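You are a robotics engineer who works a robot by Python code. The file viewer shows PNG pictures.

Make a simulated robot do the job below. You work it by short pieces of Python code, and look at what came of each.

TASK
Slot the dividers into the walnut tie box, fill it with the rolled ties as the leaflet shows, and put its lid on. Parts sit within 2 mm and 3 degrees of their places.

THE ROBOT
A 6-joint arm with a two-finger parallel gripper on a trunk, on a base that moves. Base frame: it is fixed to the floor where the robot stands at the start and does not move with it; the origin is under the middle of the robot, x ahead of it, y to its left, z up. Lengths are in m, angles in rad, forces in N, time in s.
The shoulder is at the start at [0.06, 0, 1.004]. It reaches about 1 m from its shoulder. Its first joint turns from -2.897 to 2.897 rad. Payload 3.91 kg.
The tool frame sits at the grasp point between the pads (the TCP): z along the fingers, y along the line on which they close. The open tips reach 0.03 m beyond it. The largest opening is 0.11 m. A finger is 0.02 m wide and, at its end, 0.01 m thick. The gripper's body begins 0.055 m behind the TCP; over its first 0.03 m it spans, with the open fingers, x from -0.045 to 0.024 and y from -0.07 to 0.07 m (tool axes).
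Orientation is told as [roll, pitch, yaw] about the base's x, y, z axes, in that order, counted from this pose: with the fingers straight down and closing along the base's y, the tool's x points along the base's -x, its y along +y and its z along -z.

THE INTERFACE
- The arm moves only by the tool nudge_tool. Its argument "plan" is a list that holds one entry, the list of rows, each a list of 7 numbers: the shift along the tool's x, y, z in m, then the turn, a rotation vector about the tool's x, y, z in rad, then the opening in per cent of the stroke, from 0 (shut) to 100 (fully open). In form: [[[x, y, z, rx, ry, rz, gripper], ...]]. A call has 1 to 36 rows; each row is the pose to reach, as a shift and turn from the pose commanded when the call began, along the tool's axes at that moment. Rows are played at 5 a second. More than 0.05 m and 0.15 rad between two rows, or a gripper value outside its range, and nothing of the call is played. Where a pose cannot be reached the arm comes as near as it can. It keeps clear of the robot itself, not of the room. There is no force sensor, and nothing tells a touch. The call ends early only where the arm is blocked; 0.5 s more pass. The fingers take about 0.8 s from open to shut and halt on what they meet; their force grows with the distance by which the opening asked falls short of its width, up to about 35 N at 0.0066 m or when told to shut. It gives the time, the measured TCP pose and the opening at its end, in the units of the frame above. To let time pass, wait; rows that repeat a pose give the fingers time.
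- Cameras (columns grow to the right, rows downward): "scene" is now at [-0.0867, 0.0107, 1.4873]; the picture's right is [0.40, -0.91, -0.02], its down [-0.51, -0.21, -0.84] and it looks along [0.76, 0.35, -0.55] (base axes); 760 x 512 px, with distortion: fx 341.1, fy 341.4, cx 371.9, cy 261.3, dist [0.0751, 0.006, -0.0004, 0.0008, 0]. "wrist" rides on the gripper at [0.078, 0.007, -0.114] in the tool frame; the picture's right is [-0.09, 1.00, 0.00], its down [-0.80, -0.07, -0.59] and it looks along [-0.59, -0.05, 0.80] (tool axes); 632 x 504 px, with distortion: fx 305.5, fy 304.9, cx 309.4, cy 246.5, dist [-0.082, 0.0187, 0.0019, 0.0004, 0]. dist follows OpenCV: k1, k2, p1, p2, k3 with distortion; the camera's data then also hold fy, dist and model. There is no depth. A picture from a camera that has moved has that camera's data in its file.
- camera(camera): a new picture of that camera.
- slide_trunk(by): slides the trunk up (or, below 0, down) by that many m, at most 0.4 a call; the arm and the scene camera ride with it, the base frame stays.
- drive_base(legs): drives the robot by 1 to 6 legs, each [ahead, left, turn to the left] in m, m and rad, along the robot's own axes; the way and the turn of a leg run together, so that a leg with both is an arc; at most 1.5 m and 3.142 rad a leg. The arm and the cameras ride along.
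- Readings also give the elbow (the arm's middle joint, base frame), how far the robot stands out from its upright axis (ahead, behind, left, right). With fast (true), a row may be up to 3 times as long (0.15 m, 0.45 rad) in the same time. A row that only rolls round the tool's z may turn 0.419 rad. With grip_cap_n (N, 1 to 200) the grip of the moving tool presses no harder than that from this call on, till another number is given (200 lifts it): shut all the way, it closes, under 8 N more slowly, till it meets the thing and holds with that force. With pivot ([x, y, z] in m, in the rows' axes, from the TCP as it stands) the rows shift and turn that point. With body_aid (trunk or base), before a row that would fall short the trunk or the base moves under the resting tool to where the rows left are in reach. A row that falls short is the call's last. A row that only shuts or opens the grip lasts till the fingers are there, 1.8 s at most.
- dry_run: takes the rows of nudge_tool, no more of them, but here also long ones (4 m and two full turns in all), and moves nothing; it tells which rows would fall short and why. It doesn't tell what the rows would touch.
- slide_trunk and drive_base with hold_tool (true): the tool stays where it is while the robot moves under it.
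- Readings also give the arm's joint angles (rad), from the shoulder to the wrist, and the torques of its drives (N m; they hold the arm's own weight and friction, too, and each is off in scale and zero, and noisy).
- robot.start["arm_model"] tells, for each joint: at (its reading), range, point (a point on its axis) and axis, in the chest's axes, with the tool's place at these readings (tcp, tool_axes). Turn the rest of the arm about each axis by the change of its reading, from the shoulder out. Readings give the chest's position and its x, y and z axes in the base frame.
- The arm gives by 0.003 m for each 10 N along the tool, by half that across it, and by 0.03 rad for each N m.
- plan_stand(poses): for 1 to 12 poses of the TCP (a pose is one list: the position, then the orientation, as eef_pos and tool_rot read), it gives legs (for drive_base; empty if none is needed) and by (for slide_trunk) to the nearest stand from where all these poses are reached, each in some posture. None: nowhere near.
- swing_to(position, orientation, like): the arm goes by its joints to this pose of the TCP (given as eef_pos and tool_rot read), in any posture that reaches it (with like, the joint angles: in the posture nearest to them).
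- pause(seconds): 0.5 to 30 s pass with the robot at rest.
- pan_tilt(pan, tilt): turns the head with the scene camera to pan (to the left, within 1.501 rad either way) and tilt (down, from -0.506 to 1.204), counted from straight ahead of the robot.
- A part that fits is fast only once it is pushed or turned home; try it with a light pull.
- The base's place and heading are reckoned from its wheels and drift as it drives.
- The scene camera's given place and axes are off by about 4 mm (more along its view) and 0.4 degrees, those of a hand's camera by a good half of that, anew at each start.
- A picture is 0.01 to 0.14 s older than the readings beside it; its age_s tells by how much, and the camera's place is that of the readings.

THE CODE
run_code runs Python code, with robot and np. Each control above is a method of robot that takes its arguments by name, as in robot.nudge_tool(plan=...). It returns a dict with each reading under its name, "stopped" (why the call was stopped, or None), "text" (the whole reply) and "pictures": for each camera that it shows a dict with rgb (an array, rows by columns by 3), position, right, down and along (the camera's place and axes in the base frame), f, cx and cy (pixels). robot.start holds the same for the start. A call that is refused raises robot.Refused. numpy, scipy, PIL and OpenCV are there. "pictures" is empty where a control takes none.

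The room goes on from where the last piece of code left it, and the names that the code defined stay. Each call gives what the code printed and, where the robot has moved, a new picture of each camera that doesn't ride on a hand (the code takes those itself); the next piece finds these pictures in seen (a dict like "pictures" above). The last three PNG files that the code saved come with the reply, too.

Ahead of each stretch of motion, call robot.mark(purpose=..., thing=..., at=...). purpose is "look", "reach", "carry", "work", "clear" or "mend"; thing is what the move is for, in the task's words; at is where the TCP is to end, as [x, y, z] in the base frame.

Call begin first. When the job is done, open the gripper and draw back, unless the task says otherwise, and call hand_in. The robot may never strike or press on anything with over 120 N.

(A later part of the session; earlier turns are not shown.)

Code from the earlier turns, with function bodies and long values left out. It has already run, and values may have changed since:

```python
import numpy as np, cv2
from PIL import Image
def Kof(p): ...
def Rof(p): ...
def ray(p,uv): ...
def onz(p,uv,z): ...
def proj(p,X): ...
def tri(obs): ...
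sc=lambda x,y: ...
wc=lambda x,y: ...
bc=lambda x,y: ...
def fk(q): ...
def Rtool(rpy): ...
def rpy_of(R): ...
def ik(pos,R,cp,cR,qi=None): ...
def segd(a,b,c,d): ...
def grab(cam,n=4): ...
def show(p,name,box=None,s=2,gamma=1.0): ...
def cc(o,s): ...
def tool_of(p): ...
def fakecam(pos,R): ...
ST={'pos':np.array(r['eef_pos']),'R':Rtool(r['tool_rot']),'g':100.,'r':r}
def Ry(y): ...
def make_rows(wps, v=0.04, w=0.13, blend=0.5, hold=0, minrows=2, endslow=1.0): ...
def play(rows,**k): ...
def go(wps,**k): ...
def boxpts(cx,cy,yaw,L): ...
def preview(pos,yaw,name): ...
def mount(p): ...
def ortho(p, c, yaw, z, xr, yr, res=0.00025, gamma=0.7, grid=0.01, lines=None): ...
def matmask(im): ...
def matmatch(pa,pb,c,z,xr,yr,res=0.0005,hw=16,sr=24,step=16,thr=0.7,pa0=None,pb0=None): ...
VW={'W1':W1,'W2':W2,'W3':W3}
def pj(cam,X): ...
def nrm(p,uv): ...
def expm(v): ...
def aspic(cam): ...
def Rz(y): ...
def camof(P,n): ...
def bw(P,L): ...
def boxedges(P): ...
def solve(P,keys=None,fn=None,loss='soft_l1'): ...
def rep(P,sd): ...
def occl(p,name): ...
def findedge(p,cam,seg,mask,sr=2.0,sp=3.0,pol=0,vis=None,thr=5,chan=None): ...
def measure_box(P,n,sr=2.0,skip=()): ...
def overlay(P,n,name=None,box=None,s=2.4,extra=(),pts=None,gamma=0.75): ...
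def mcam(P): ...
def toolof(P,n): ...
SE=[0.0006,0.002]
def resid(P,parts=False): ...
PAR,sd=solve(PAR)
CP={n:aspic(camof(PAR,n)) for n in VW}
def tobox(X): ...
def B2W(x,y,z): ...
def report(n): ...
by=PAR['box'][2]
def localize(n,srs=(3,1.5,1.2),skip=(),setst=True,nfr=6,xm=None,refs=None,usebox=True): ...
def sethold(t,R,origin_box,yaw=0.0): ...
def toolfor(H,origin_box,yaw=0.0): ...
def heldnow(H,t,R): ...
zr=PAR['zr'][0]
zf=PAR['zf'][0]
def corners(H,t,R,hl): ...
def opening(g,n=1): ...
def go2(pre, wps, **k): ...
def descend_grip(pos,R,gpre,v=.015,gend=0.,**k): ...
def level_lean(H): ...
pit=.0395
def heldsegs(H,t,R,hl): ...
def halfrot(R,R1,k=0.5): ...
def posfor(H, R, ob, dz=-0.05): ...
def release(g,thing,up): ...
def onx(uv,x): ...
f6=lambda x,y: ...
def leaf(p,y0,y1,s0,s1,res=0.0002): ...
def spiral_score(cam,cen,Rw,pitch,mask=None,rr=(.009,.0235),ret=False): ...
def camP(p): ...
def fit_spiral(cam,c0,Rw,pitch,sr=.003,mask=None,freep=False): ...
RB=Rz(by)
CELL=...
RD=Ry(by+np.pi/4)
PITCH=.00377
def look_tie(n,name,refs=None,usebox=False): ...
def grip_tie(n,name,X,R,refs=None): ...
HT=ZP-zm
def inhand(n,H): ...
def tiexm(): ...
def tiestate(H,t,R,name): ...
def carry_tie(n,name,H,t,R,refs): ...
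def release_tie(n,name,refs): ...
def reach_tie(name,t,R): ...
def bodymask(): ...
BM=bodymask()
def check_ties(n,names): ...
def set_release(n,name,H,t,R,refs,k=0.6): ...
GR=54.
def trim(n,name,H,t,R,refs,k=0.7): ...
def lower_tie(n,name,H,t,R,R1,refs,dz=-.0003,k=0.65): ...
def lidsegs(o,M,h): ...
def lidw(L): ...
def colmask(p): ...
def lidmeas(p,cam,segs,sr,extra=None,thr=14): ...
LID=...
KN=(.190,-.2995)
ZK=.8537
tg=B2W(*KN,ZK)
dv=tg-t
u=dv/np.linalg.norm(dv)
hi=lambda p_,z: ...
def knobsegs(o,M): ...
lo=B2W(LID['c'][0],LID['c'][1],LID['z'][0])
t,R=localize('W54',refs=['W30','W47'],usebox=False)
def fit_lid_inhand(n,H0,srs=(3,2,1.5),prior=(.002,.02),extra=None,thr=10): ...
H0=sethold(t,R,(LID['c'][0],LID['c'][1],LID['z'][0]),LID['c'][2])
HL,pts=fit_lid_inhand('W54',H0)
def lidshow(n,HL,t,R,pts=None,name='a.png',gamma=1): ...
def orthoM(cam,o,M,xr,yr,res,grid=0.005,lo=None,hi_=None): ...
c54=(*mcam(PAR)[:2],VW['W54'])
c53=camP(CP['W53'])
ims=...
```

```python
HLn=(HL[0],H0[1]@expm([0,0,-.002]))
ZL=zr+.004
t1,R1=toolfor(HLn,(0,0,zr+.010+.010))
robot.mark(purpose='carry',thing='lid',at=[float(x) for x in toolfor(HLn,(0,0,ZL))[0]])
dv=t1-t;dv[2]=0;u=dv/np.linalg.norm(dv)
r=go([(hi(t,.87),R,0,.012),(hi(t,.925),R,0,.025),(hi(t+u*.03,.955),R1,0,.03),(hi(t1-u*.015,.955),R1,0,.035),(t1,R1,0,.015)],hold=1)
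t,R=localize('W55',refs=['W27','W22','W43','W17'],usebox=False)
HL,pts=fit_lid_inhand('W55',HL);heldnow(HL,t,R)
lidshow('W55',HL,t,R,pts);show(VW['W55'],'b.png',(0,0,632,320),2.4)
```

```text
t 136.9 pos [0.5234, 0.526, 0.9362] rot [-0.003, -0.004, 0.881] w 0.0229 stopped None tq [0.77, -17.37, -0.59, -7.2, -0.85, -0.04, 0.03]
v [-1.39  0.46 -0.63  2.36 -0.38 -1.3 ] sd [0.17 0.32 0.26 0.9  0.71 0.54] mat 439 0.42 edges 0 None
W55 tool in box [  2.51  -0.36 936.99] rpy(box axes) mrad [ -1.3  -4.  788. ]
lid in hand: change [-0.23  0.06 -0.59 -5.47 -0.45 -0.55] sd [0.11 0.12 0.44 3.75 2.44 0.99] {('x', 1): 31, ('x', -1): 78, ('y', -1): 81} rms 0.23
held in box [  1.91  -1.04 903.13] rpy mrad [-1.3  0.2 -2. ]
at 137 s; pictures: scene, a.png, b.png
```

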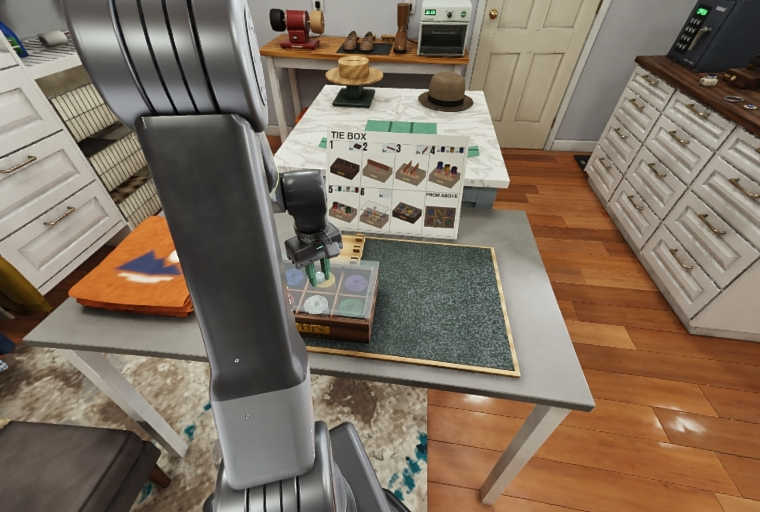

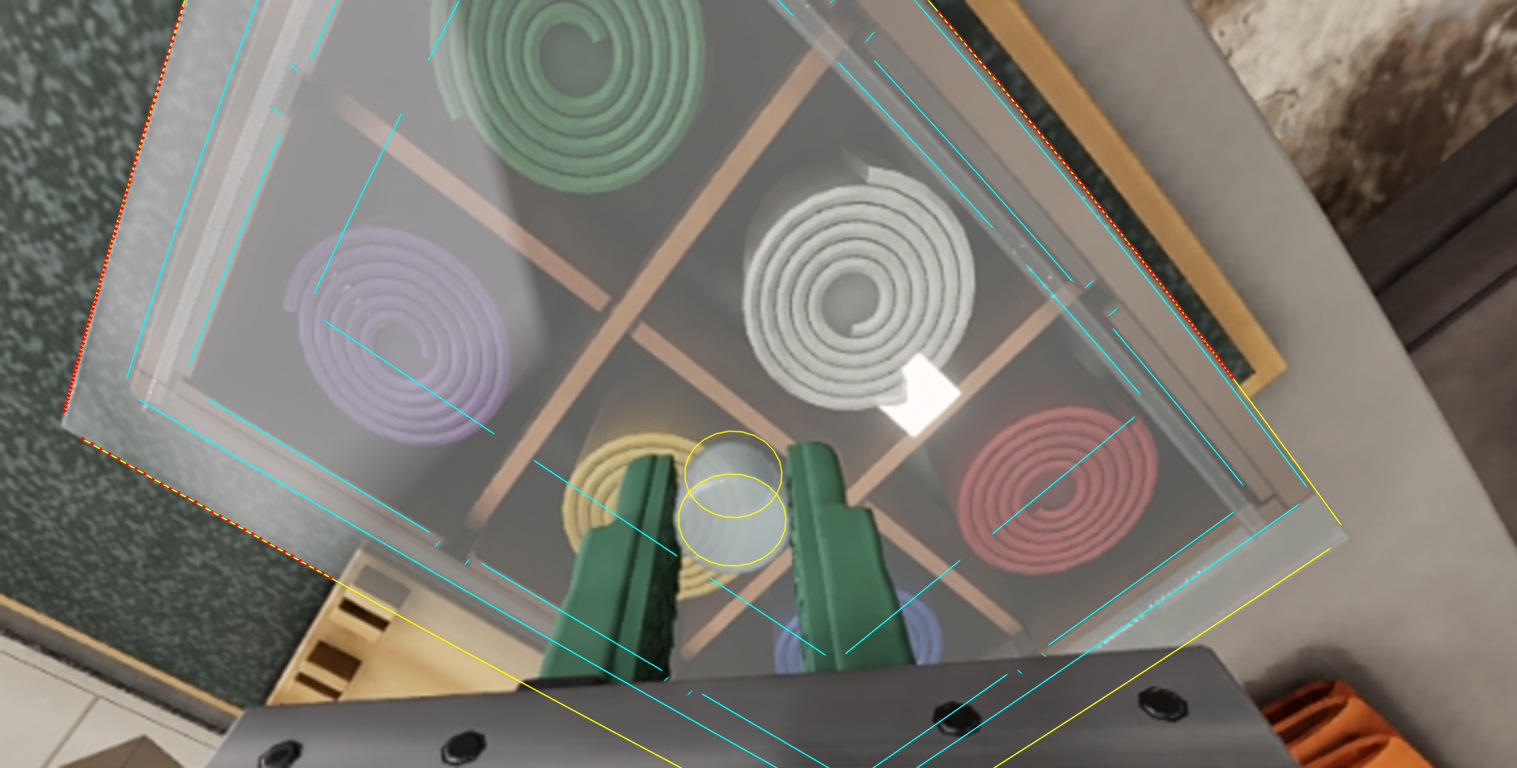

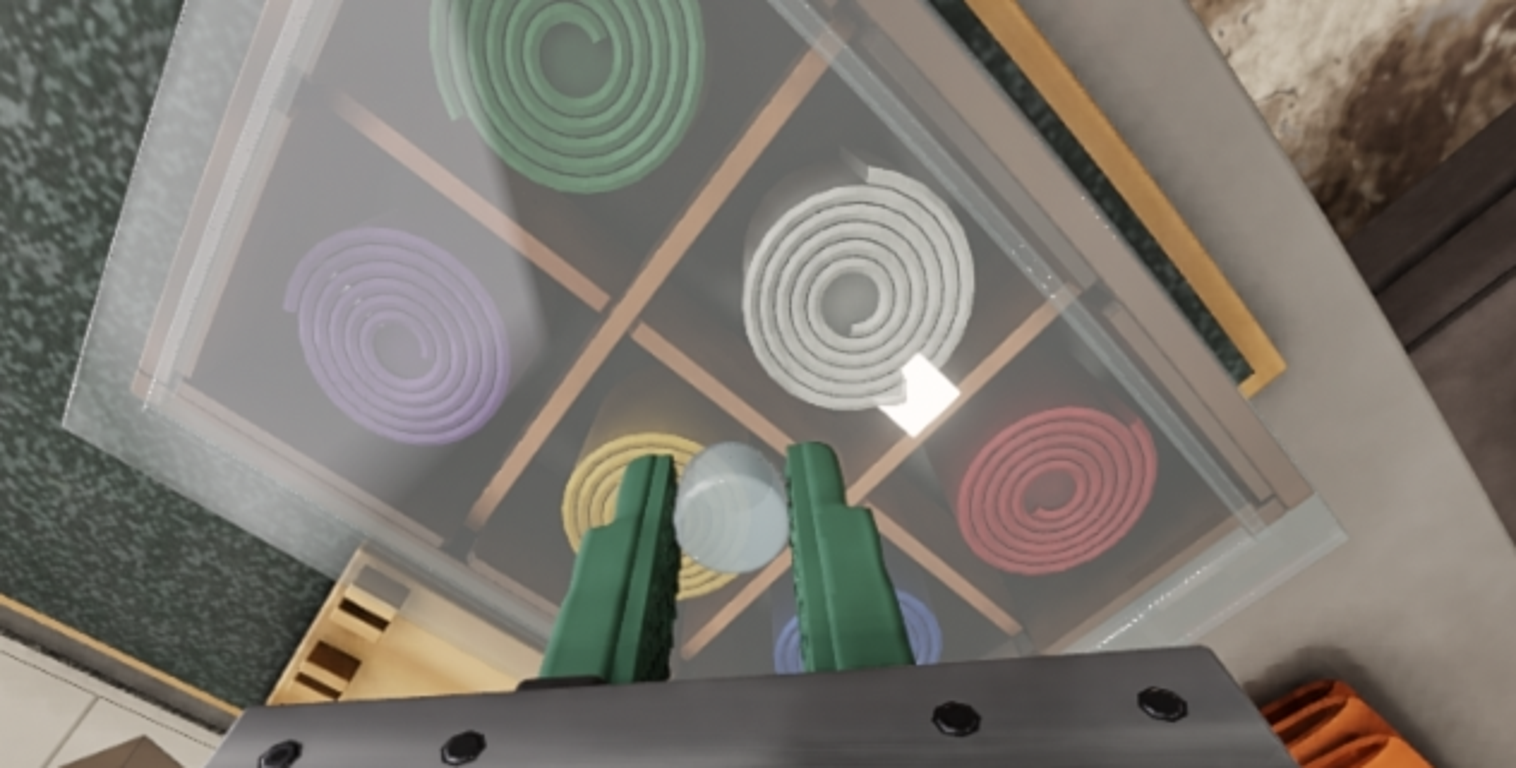

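```python
HL54,_=fit_lid_inhand('W54',H0);HL=HL54
check_ties('W55',['green','purple','white','red'])
print('known: green (1.15,-.35) purple (.6,0) white (0,-.3) red (.27,.13)')
heldnow(HL,t,R)
v0=PAR['vW55'].copy()
def measure_box(P,n,sr=2.0,skip=(),thr=None):
    cam=camof(P,n);p=VW[n];m=occl(p,n);out=[]
    for k,seg in boxedges(P).items():
        if k[0] in skip or k[0][0]=='f': continue
        uv=findedge(p,cam,seg,m,sr,chan=[.7,0,-.7],thr=2.0)
        if len(uv): out.append((n,k,nrm(p,uv),1/0.9,uv))
    return out
t,R=localize('W55',refs=['W27','W22','W43','W17'],srs=(2.5,2,1.5),skip=('gs','gl'))
check_ties('W55',['green','purple','white','red']);heldnow(HL,t,R)
overlay(PAR,'W55','a.png',pts=np.vstack([x[4] for x in VW['W55']['me']]),gamma=1)
show(VW['W55'],'b.png',(100,190,200,290),10)
```

```text
lid in hand: change [-0.76  0.38 -0.2   2.64 -2.4  -1.98] sd [0.03 0.1  0.07 1.43 1.61 0.39] {('x', 1): 7, ('x', -1): 124, ('y', 1): 16, ('y', -1): 67} rms 0.27
   green off [0.72 0.57] score 0.62
   purple off [-0.17  0.81] score 0.6
   white off [-0.61  0.55] score 0.65
   red off [-0.16  0.84] score 0.66
known: green (1.15,-.35) purple (.6,0) white (0,-.3) red (.27,.13)
held in box [  2.14  -1.1  903.72] rpy mrad [ 4.1  0.7 -1.5]
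v [-0.85  0.91 -0.77  1.05  0.3  -2.11] sd [0.09 0.25 0.1  0.72 0.33 0.29] mat 439 0.46 edges 200 0.53
W55 tool in box [  3.03  -0.15 936.74] rpy(box axes) mrad [ -1.6  -2.6 787.2]
   green off [1.09 0.75] score 0.62
   purple off [0.13 0.95] score 0.6
   white off [-0.17  0.65] score 0.65
   red off [0.34 0.77] score 0.66
held in box [  2.63  -0.93 903.46] rpy mrad [ 2.9  1.5 -2.3]
at 137 s; pictures: a.png, b.png
```

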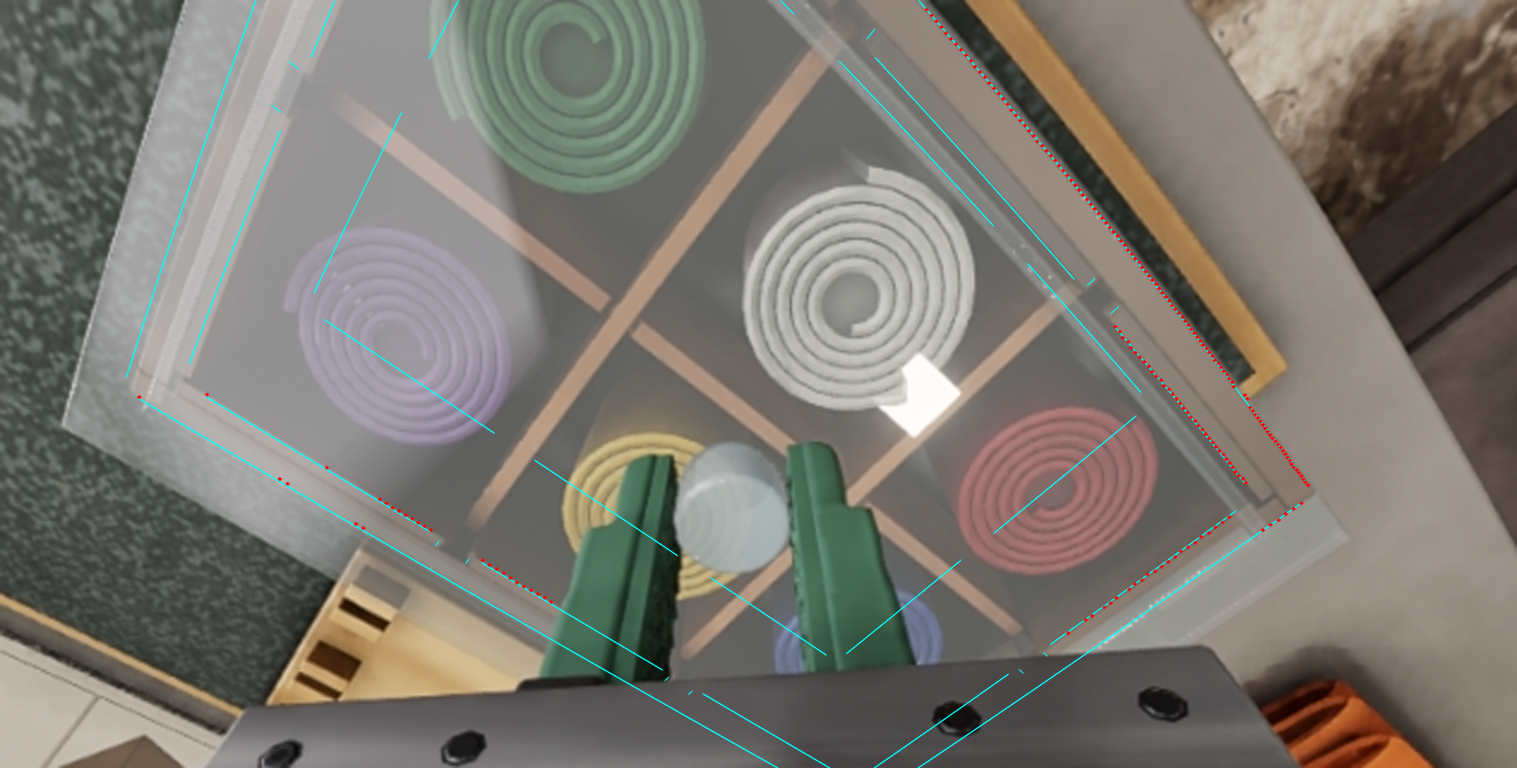

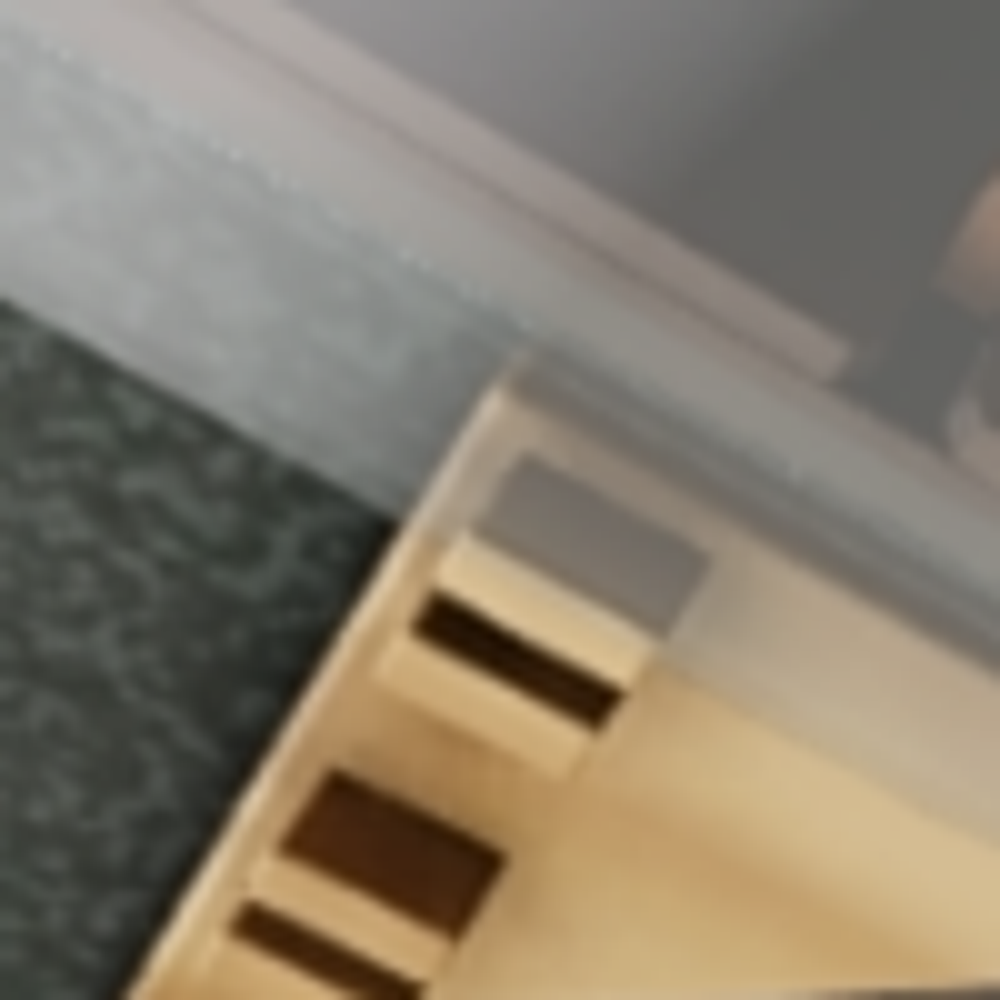

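```python
KNOWN={'green':(.00115,-.00035),'purple':(.0006,0),'white':(0,-.0003),'red':(.00027,.00013)}
def localize_lid(n):
    if n not in VW:
        p=grab('wrist',8);p['st']=dict(ST);p['M']=Rof(p);VW[n]=p;PAR['v'+n]=np.zeros(6)
    p=VW[n];E=boxedges(PAR);me=[];mx=[];mu=[]
    def fn(P):
        cam=camof(P,n);o,M,_=cam;t,R=toolof(P,n);st=p['st']
        L=[P['v'+n][:3]/.0008,P['v'+n][3:]/.002,(t-st['pos'])/.0008,cv2.Rodrigues(R@st['R'].T)[0].ravel()/SE[1]]
        if len(mx): L.append(((pj(cam,np.array(mx))-np.array(mu))/0.25).ravel())
        for _,k,ra,wt,_ in me:
            N=np.cross(E[k][0]-o,E[k][1]-o)@M;L.append(ra@N/np.linalg.norm(N[:2])*p['f']*wt*.6)
        return np.concatenate(L)
    Q,sd=solve(PAR,['v'+n],fn);PAR.update(Q);cam=camof(PAR,n)
    for nm,o_ in KNOWN.items():
        X0=B2W(CELL[nm][0]+o_[0],CELL[nm][1]+o_[1],zf+HT);X,s,_=fit_spiral(cam,X0,RB,PITCH,sr=.003,mask=BM)
        if s>.4: mx.append(X0);mu.append(pj(cam,X)[0])
    Q,sd=solve(PAR,['v'+n],fn);PAR.update(Q)
    for sr in(2,1.5):
        me=measure_box(PAR,n,sr,('gs','gl'));Q,sd=solve(PAR,['v'+n],fn);PAR.update(Q)
    p['me']=me;print('v',(PAR['v'+n]*1e3).round(2),'tie res px',(fn(PAR)[12:12+2*len(mx)]*.25).round(2))
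    t,R=report(n);CP[n]=aspic(camof(PAR,n));ST.update(pos=t,R=R);return t,R
def lipstate(HL,t,R):
    o,e=heldnow(HL,t,R);L=np.array([[sx*.0752,sy*.1145,-.010] for sx in(1,-1) for sy in(1,-1)])
    X=tobox(t+(R@(HL[0][:,None]+HL[1]@L.T)).T);X[:,:2]-=L[:,:2];X[:,2]-=zr;print('lip corner offsets, z over rim',(X*1e3).round(1).tolist());return o,e
t,R=localize_lid('W55');lipstate(HL,t,R)
_,R1=toolfor(HLn,(0,0,ZL));Rn=halfrot(R,R1,.6)
tg=posfor(HL,Rn,(0,0,zr+.010+.0025),0);tg[:2]=t[:2]+.85*(tg[:2]-t[:2])
r=go([(tg,Rn,0)],minrows=2,hold=1)
t,R=localize_lid('W56');lipstate(HL,t,R)
lidshow('W56',HL,t,R,np.vstack([x[4] for x in VW['W56']['me']]));
```

```text
v [-0.87  0.   -0.08  0.22 -0.79 -2.26] tie res px [ 0.29 -0.06  0.46  0.2  -0.08 -0.06  0.28 -0.24]
W55 tool in box [  3.05  -1.17 937.45] rpy(box axes) mrad [ -3.   -2.6 787. ]
held in box [  2.69  -1.98 904.18] rpy mrad [ 2.   0.5 -2.4]
lip corner offsets, z over rim [[3.0, -2.1, 11.0], [2.4, -2.1, 10.5], [3.0, -1.8, 11.0], [2.4, -1.8, 10.6]]
t 137.6 pos [0.52, 0.5288, 0.9283] rot [-0.003, -0.003, 0.881] w 0.0229 stopped None tq [0.8, -17.94, -0.58, -7.16, -0.76, 0.0, -0.01]
v [ 0.14 -0.37 -1.   -0.97 -1.26 -3.51] tie res px [ 0.22 -0.08  0.43  0.23 -0.12 -0.06  0.31 -0.34]
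W56 tool in box [  0.39   0.96 928.48] rpy(box axes) mrad [ -2.8  -2.1 787.1]
held in box [  0.     0.14 895.21] rpy mrad [ 1.7  1.  -2.4]
lip corner offsets, z over rim [[0.3, -0.0, 1.9], [-0.3, -0.0, 1.5], [0.3, 0.3, 2.1], [-0.3, 0.3, 1.7]]
at 138 s; pictures: scene, a.png
```

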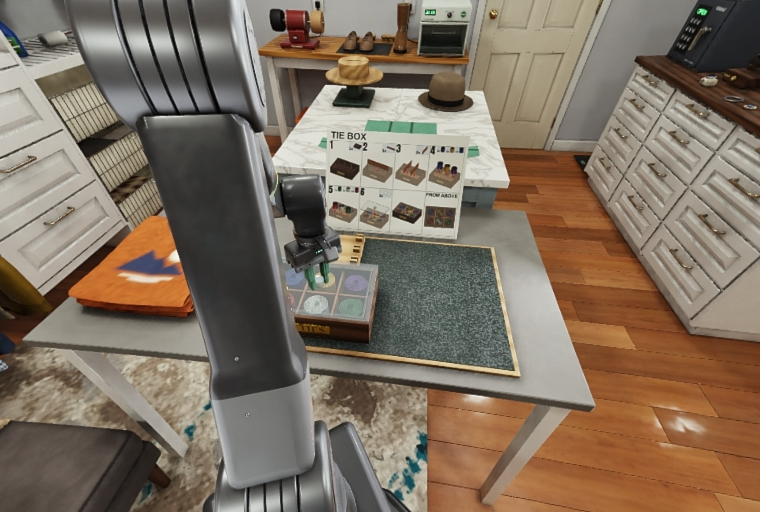

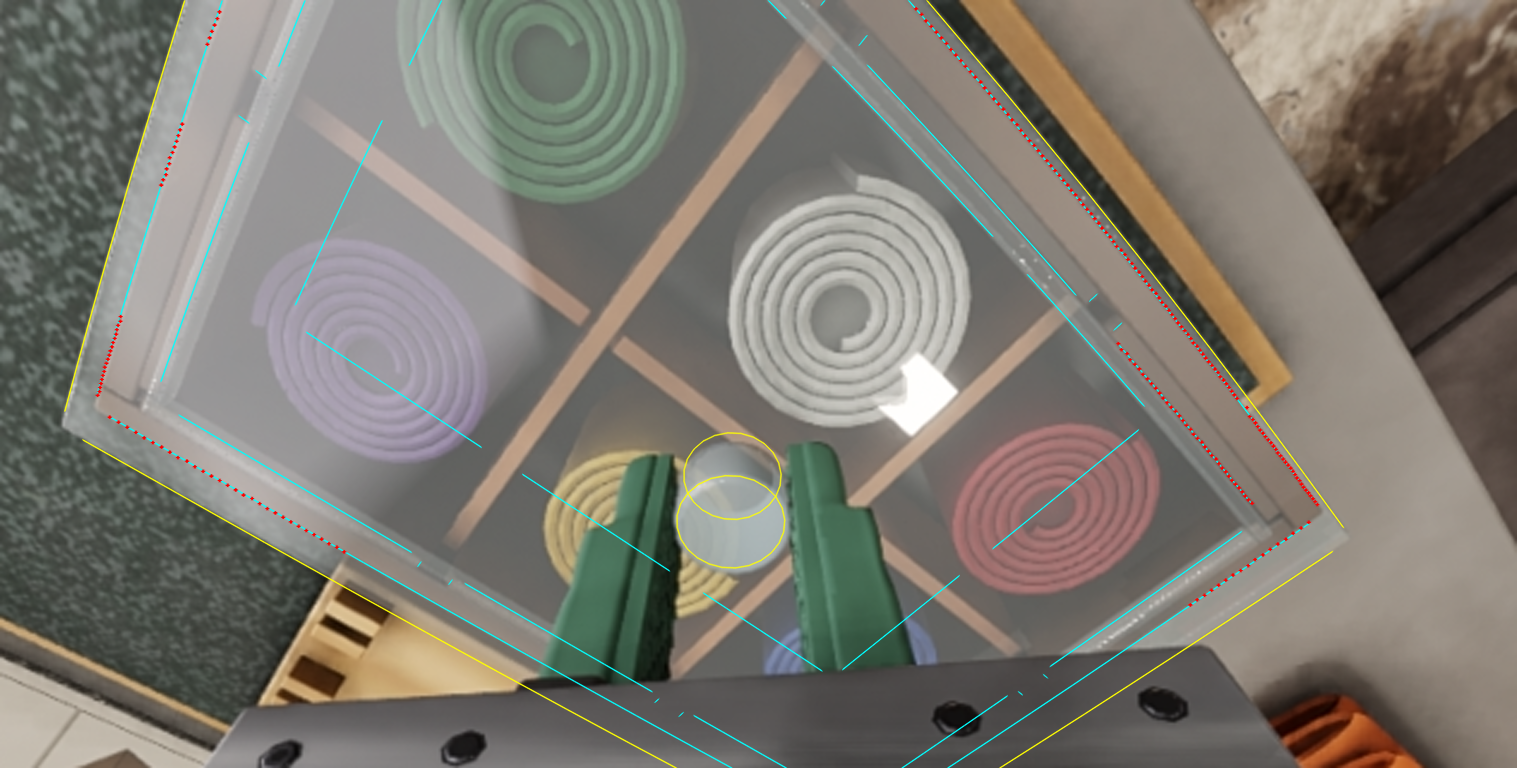

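```python
tg=posfor(HL,R,(0,0,ZL-.0008),0)
r=go([(tg,R,0,.005)],minrows=3,hold=1)
t,R=localize_lid('W57');lipstate(HL,t,R);print('seat z',ZL)
HL2,pts=fit_lid_inhand('W57',HL,srs=(1.5,1.2));lipstate(HL2,t,R)
lidshow('W57',HL,t,R);show(VW['W57'],'b.png',(0,0,632,320),2.4)
```

```text
t 138.7 pos [0.5218, 0.5297, 0.9211] rot [-0.005, -0.003, 0.881] w 0.0229 stopped None tq [1.0, -16.93, -0.53, -6.99, -0.67, 0.1, 0.09]
v [-1.03  0.16 -0.44 -0.84 -0.05 -4.04] tie res px [ 0.37 -0.43  0.45  0.02  0.1  -0.19  0.53 -0.45]
W57 tool in box [  1.08   0.97 921.04] rpy(box axes) mrad [ -3.7  -3.2 786.9]
held in box [  0.75   0.15 887.77] rpy mrad [ 1.9 -0.5 -2.5]
lip corner offsets, z over rim [[1.0, -0.0, -5.4], [0.5, -0.0, -5.8], [1.0, 0.4, -5.4], [0.5, 0.4, -5.9]]
seat z 0.8874013277128509
lid in hand: change [-0.18  0.09 -0.51 -4.59 -0.57 -0.13] sd [0.11 0.11 0.47 3.92 2.38 0.95] {('x', 1): 30, ('x', -1): 88, ('y', -1): 81} rms 0.32
held in box [  0.57   0.24 887.27] rpy mrad [-2.7 -1.  -2.7]
lip corner offsets, z over rim [[0.9, 0.0, -6.4], [0.3, 0.0, -5.7], [0.9, 0.4, -6.5], [0.3, 0.4, -5.9]]
at 139 s; pictures: scene, a.png, b.png
```

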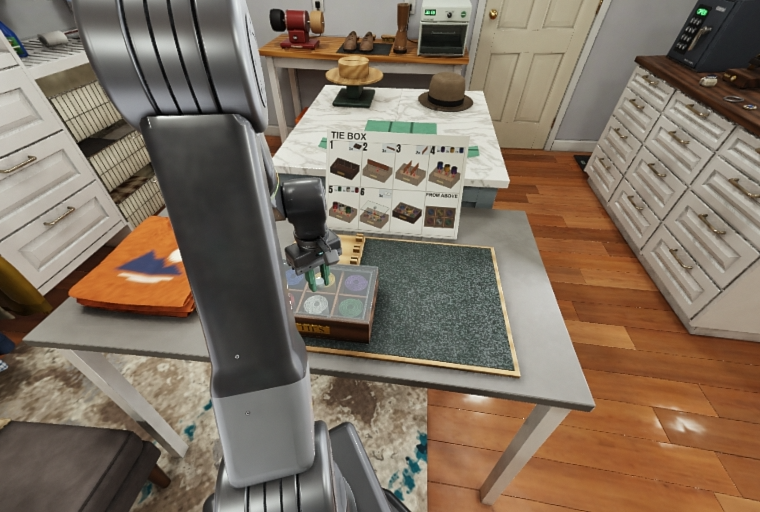

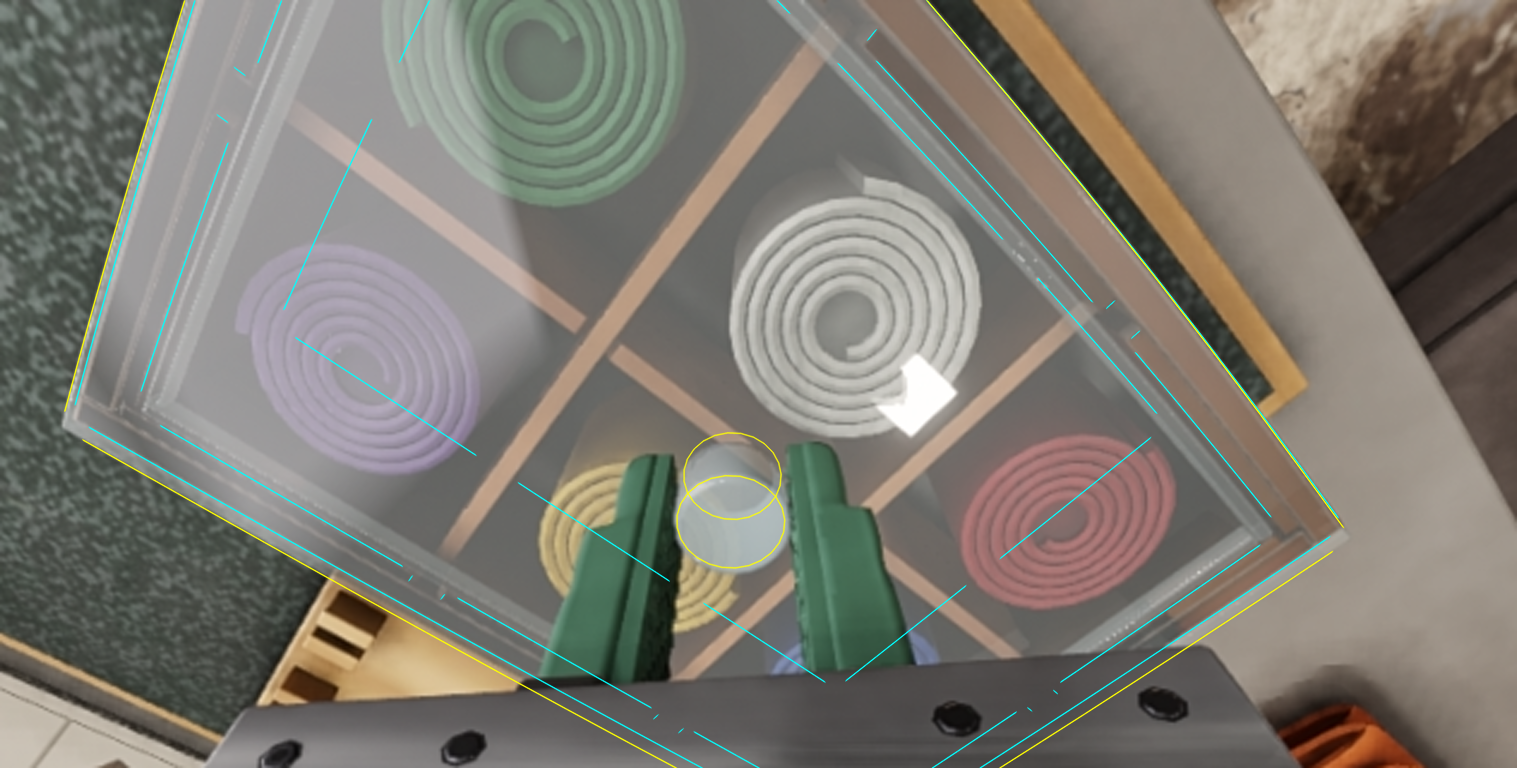

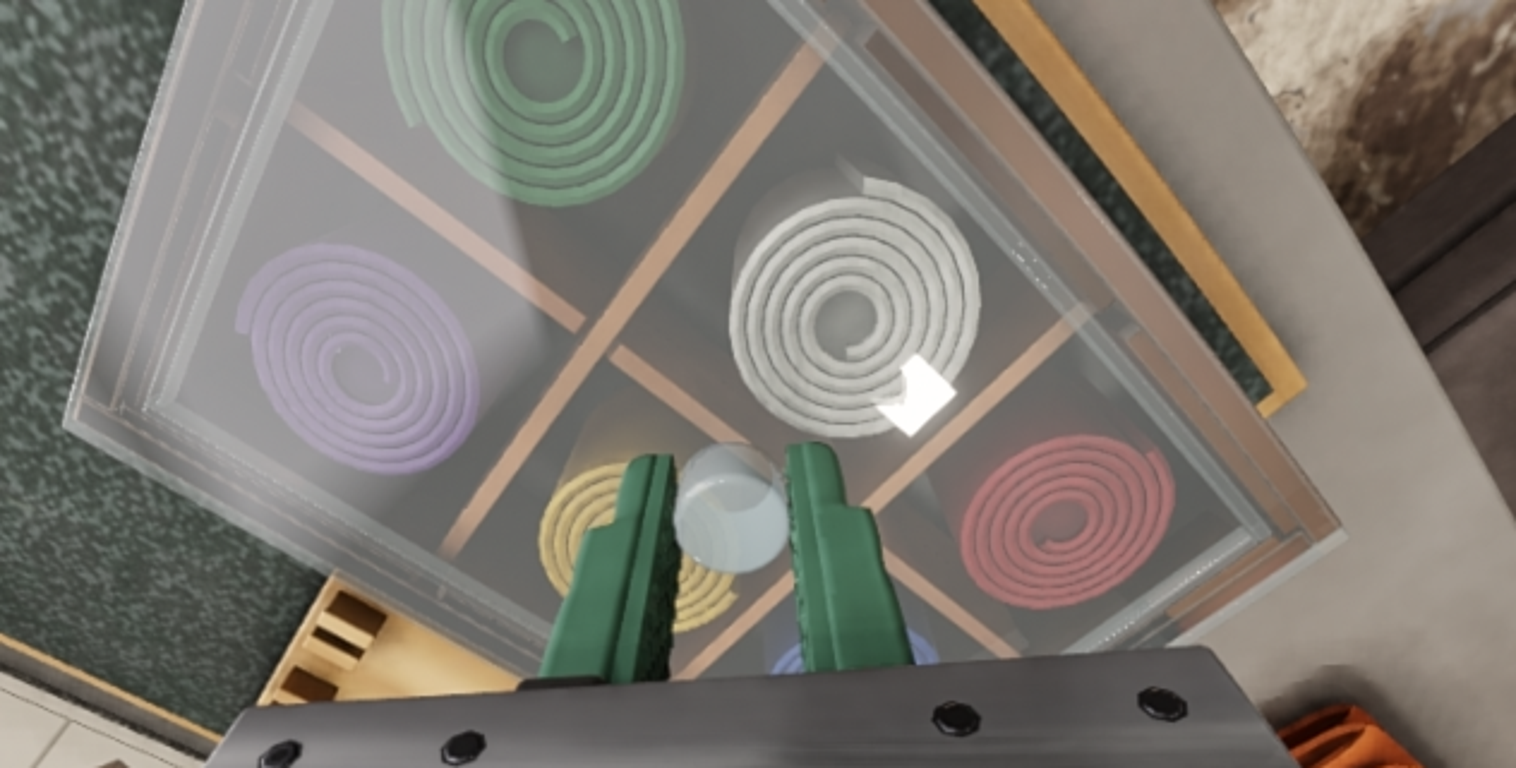

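```python
robot.mark(purpose='work',thing='lid',at=[float(x) for x in t+[0,0,-.001]])
t57=t.copy()
r=go([(t+RB@[-.0005,0,-.004],R,0,.003)],minrows=2,hold=1)
t,R=localize_lid('W58');lipstate(HL,t,R)
HL2,pts=fit_lid_inhand('W58',HL,srs=(1.5,1.2));lipstate(HL2,t,R)
show(VW['W58'],'b.png',(0,0,632,320),2.4)
```

```text
t 139.6 pos [0.5217, 0.5296, 0.9211] rot [-0.005, -0.005, 0.881] w 0.0229 stopped None tq [0.79, -13.14, -0.57, -2.91, -0.17, 0.38, 0.05]
v [-1.12  0.23 -0.43 -0.78  0.04 -4.39] tie res px [ 0.28 -0.26  0.43  0.18  0.06 -0.08  0.55 -0.39]
W58 tool in box [  0.96   0.88 921.  ] rpy(box axes) mrad [ -3.9  -5.1 786.7]
held in box [  0.67   0.11 887.73] rpy mrad [ 3.1 -1.9 -2.8]
lip corner offsets, z over rim [[1.0, -0.1, -5.2], [0.4, -0.1, -5.9], [1.0, 0.3, -5.5], [0.4, 0.3, -6.2]]
lid in hand: change [-0.21  0.01 -0.58 -5.52 -0.36  0.38] sd [0.11 0.11 0.46 3.91 2.39 0.96] {('x', 1): 30, ('x', -1): 84, ('y', -1): 81} rms 0.21
held in box [  0.46   0.12 887.15] rpy mrad [-2.4 -2.3 -2.4]
lip corner offsets, z over rim [[0.8, -0.1, -6.4], [0.2, -0.1, -5.8], [0.8, 0.3, -6.7], [0.2, 0.3, -6.1]]
at 140 s; pictures: scene, b.png
```

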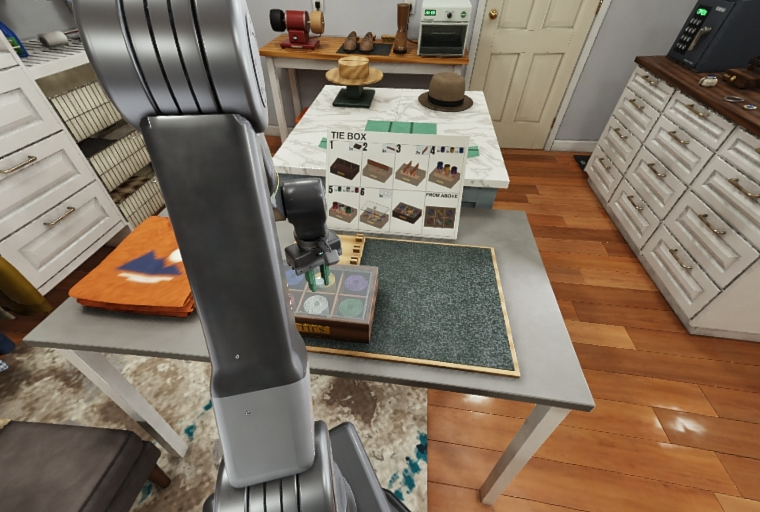

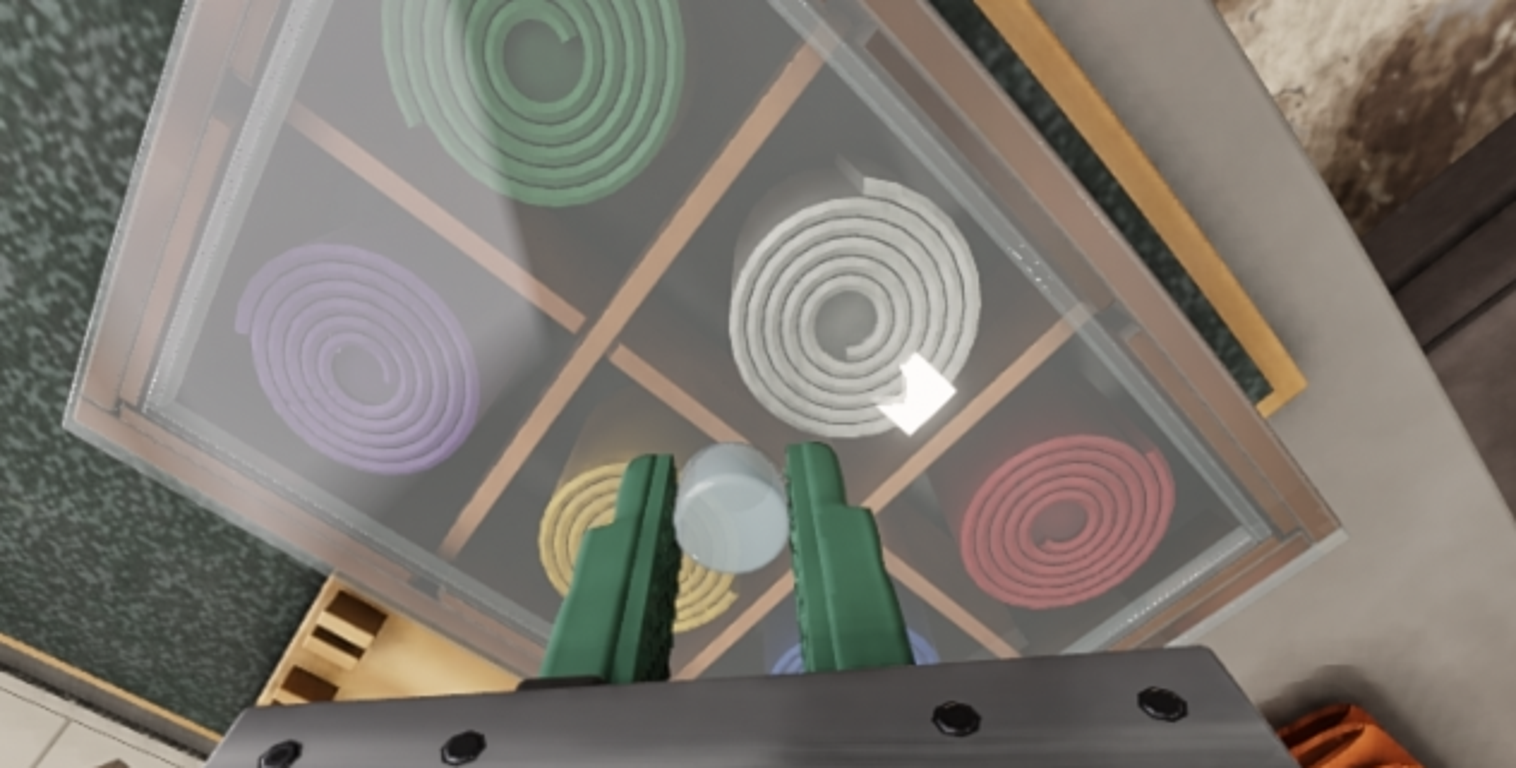

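```python
tg=B2W(-.04,-.075,1.08)
robot.mark(purpose='clear',thing='lid',at=[float(x) for x in tg])
d_=[float(x) for x in R.T@(RB@[.0004,0,.0045])]
play([d_+[0,0,0,0.],d_+[0,0,0,42.]],grip_cap_n=200)
r=go([(hi(ST['pos'],.965),R,50,.025),(tg,RD,100)])
KNOWN.update(yellow=(-.00052,.0005),blue=(.0001,0))
t,R=localize_lid('W59')
check_ties('W59',list(CELL))
H1=sethold(t,R,(0,0,ZL));HL3,pts=fit_lid_inhand('W59',H1,srs=(1.5,1.2),thr=6);lipstate(HL3,t,R)
show(VW['W59'],'a.png',(100,0,560,300),3.2)
S9=grab('scene',6);show(S9,'b.png',(230,200,430,370),7)
```

```text
t 140.5 pos [0.5205, 0.5287, 0.9205] rot [-0.005, -0.005, 0.881] w 0.0461 stopped None tq [0.89, -16.55, -0.55, -6.62, -0.7, 0.05, 0.01]
t 142.9 pos [0.4869, 0.4476, 1.0803] rot [0.002, 0.0, 0.877] w 0.11 stopped None tq [0.61, -10.65, -0.55, -9.03, -0.87, 0.04, 0.0]
v [-0.2  -0.06 -0.76  0.63 -0.79 -1.45] tie res px [-0.33 -0.17]
W59 tool in box [ -40.12  -75.9  1080.04] rpy(box axes) mrad [  2.5   1.1 782.6]
   blue off [0.03 0.54] score 0.19
   yellow off [-0.53  0.88] score 0.38
   purple off [0.55 0.21] score 0.39
   red off [0.4  0.51] score 0.19
   white off [-0.    0.07] score 0.27
   green off [1.07 0.01] score 0.55
lid in hand: change [-0.47 -0.32  1.29  2.42  9.95 -0.44] sd [0.1  0.07 0.58 3.73 6.93 0.94] {('x', 1): 50, ('x', -1): 33, ('y', 1): 11, ('y', -1): 58} rms 0.28
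held in box [ -0.47  -0.32 888.69] rpy mrad [ 2.4  9.9 -0.4]
lip corner offsets, z over rim [[-0.5, -0.3, -5.2], [-0.6, -0.3, -5.7], [-0.5, -0.3, -3.7], [-0.6, -0.3, -4.2]]
at 143 s; pictures: scene, a.png, b.png
```

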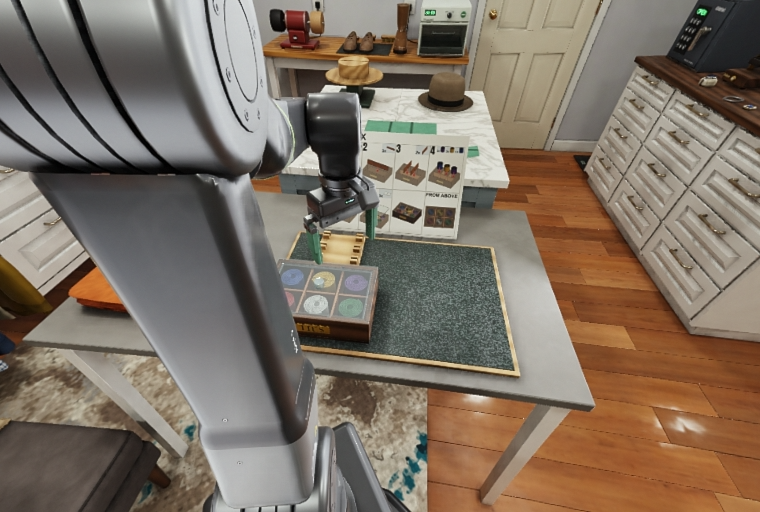

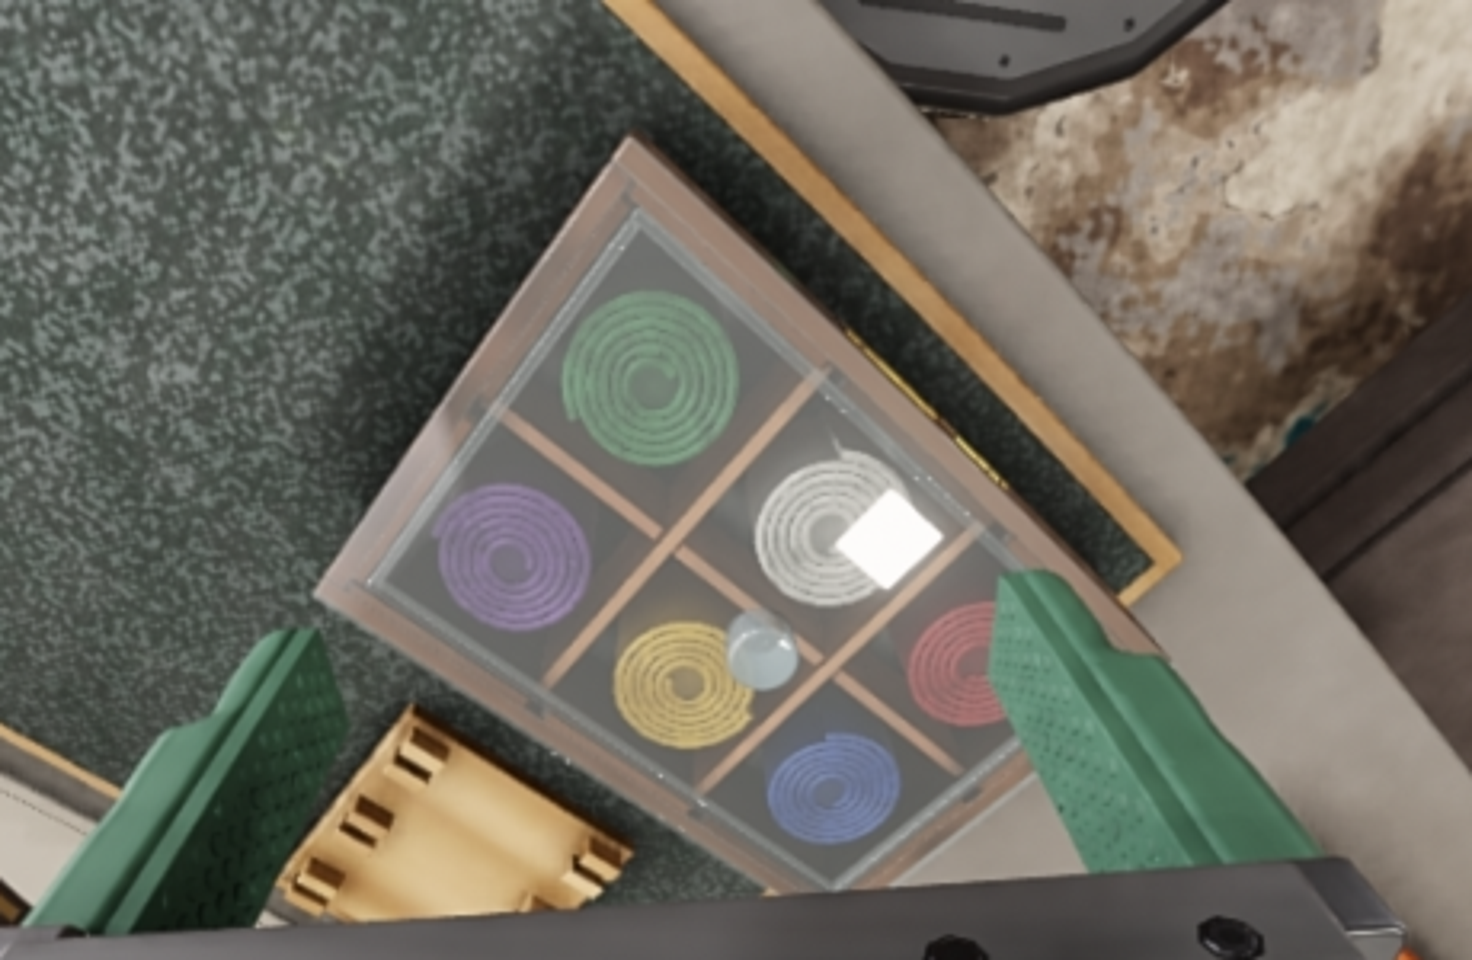

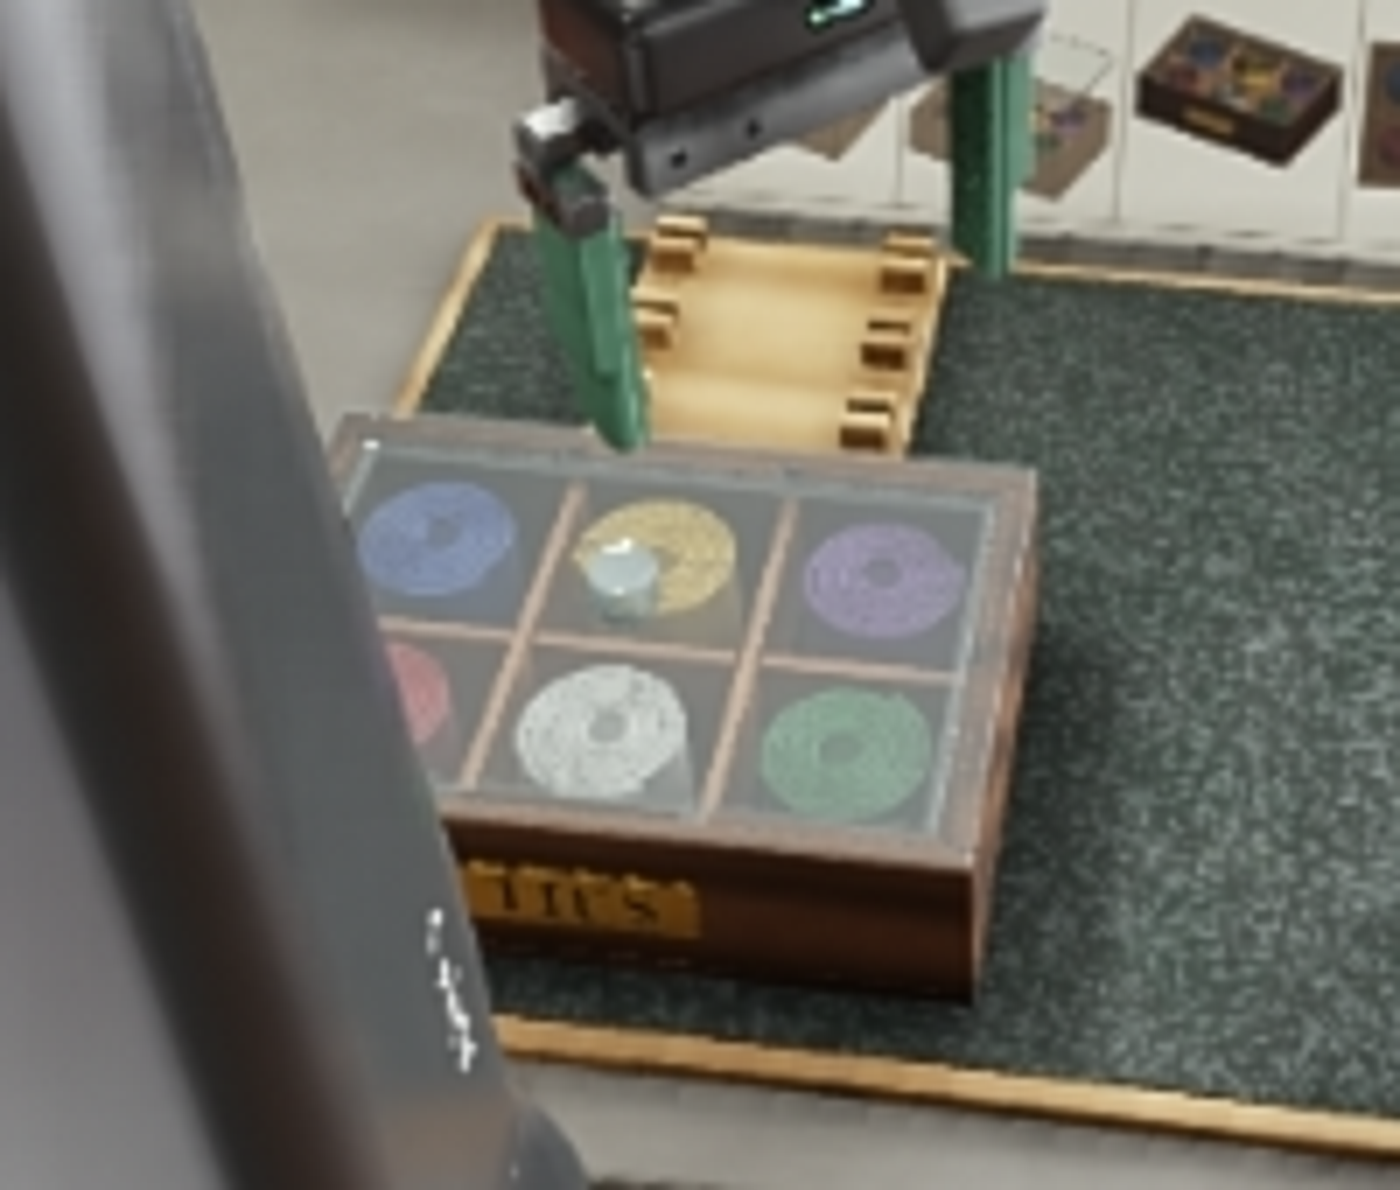

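```python
im=ortho(CP['W59'],PAR['box'][:2],by,zf+.05,(-.1,.1),(-.14,.14),0.0002,1.4,grid=0)
px=lambda x,y:(int(round((.14-y)/.0002)),int(round((.1-x)/.0002)))
for s in(-.0025,.0025):
    cv2.line(im,px(s,-.116),px(s,.116),(0,255,255),1)
    for y in(-pit,pit): cv2.line(im,px(-.076,y+s),px(.076,y+s),(0,255,255),1)
Image.fromarray(im).save('a.png')
```

```text
at 143 s; pictures: a.png
```

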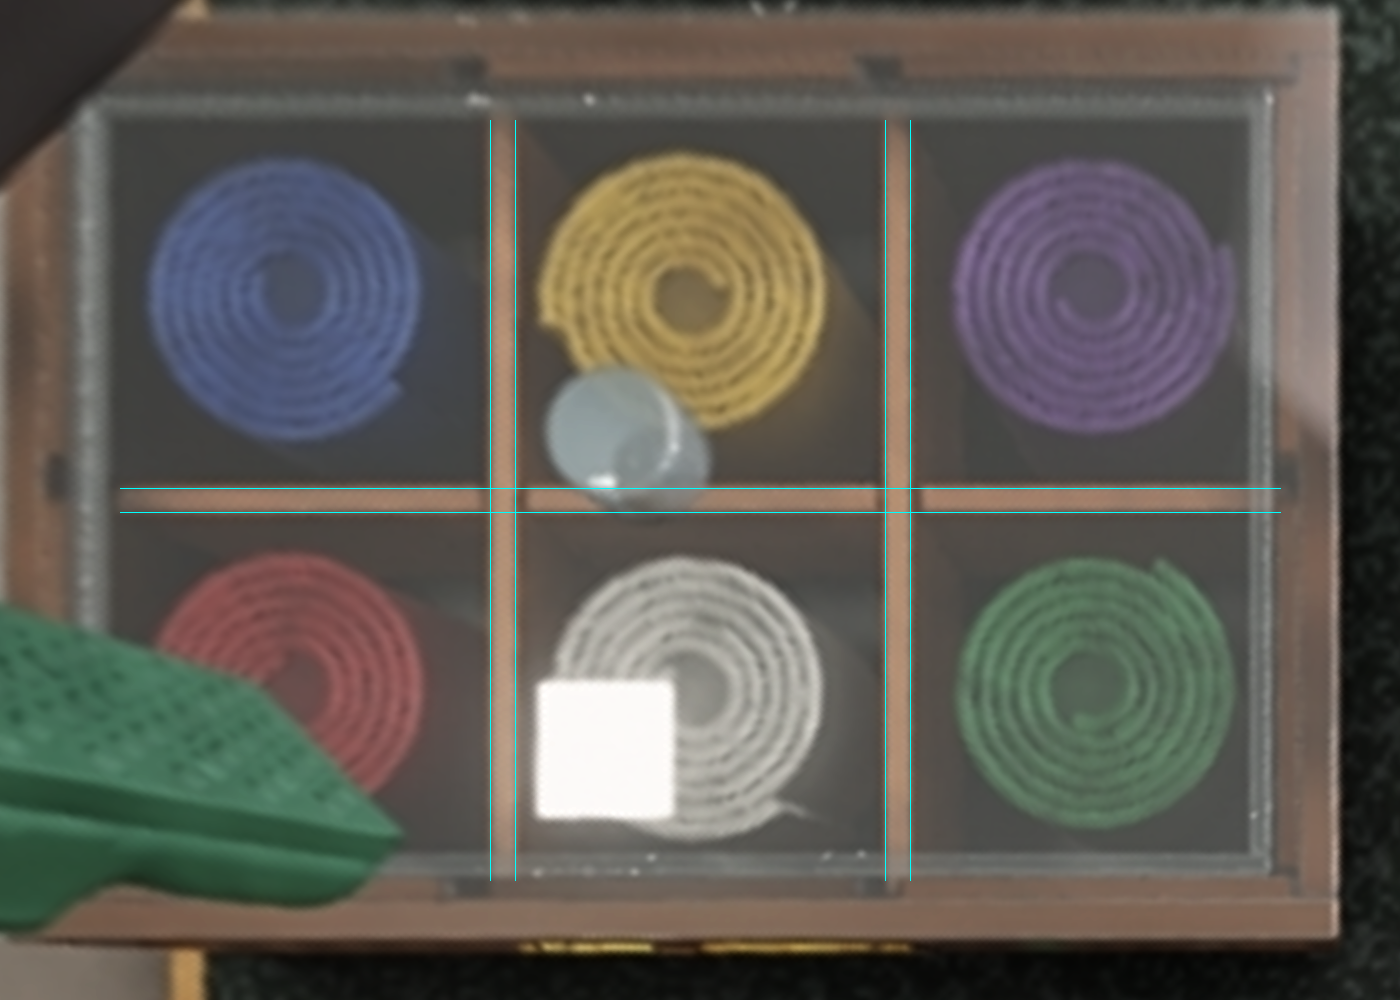

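Request:
hand_in()

```text
Handed in.
```

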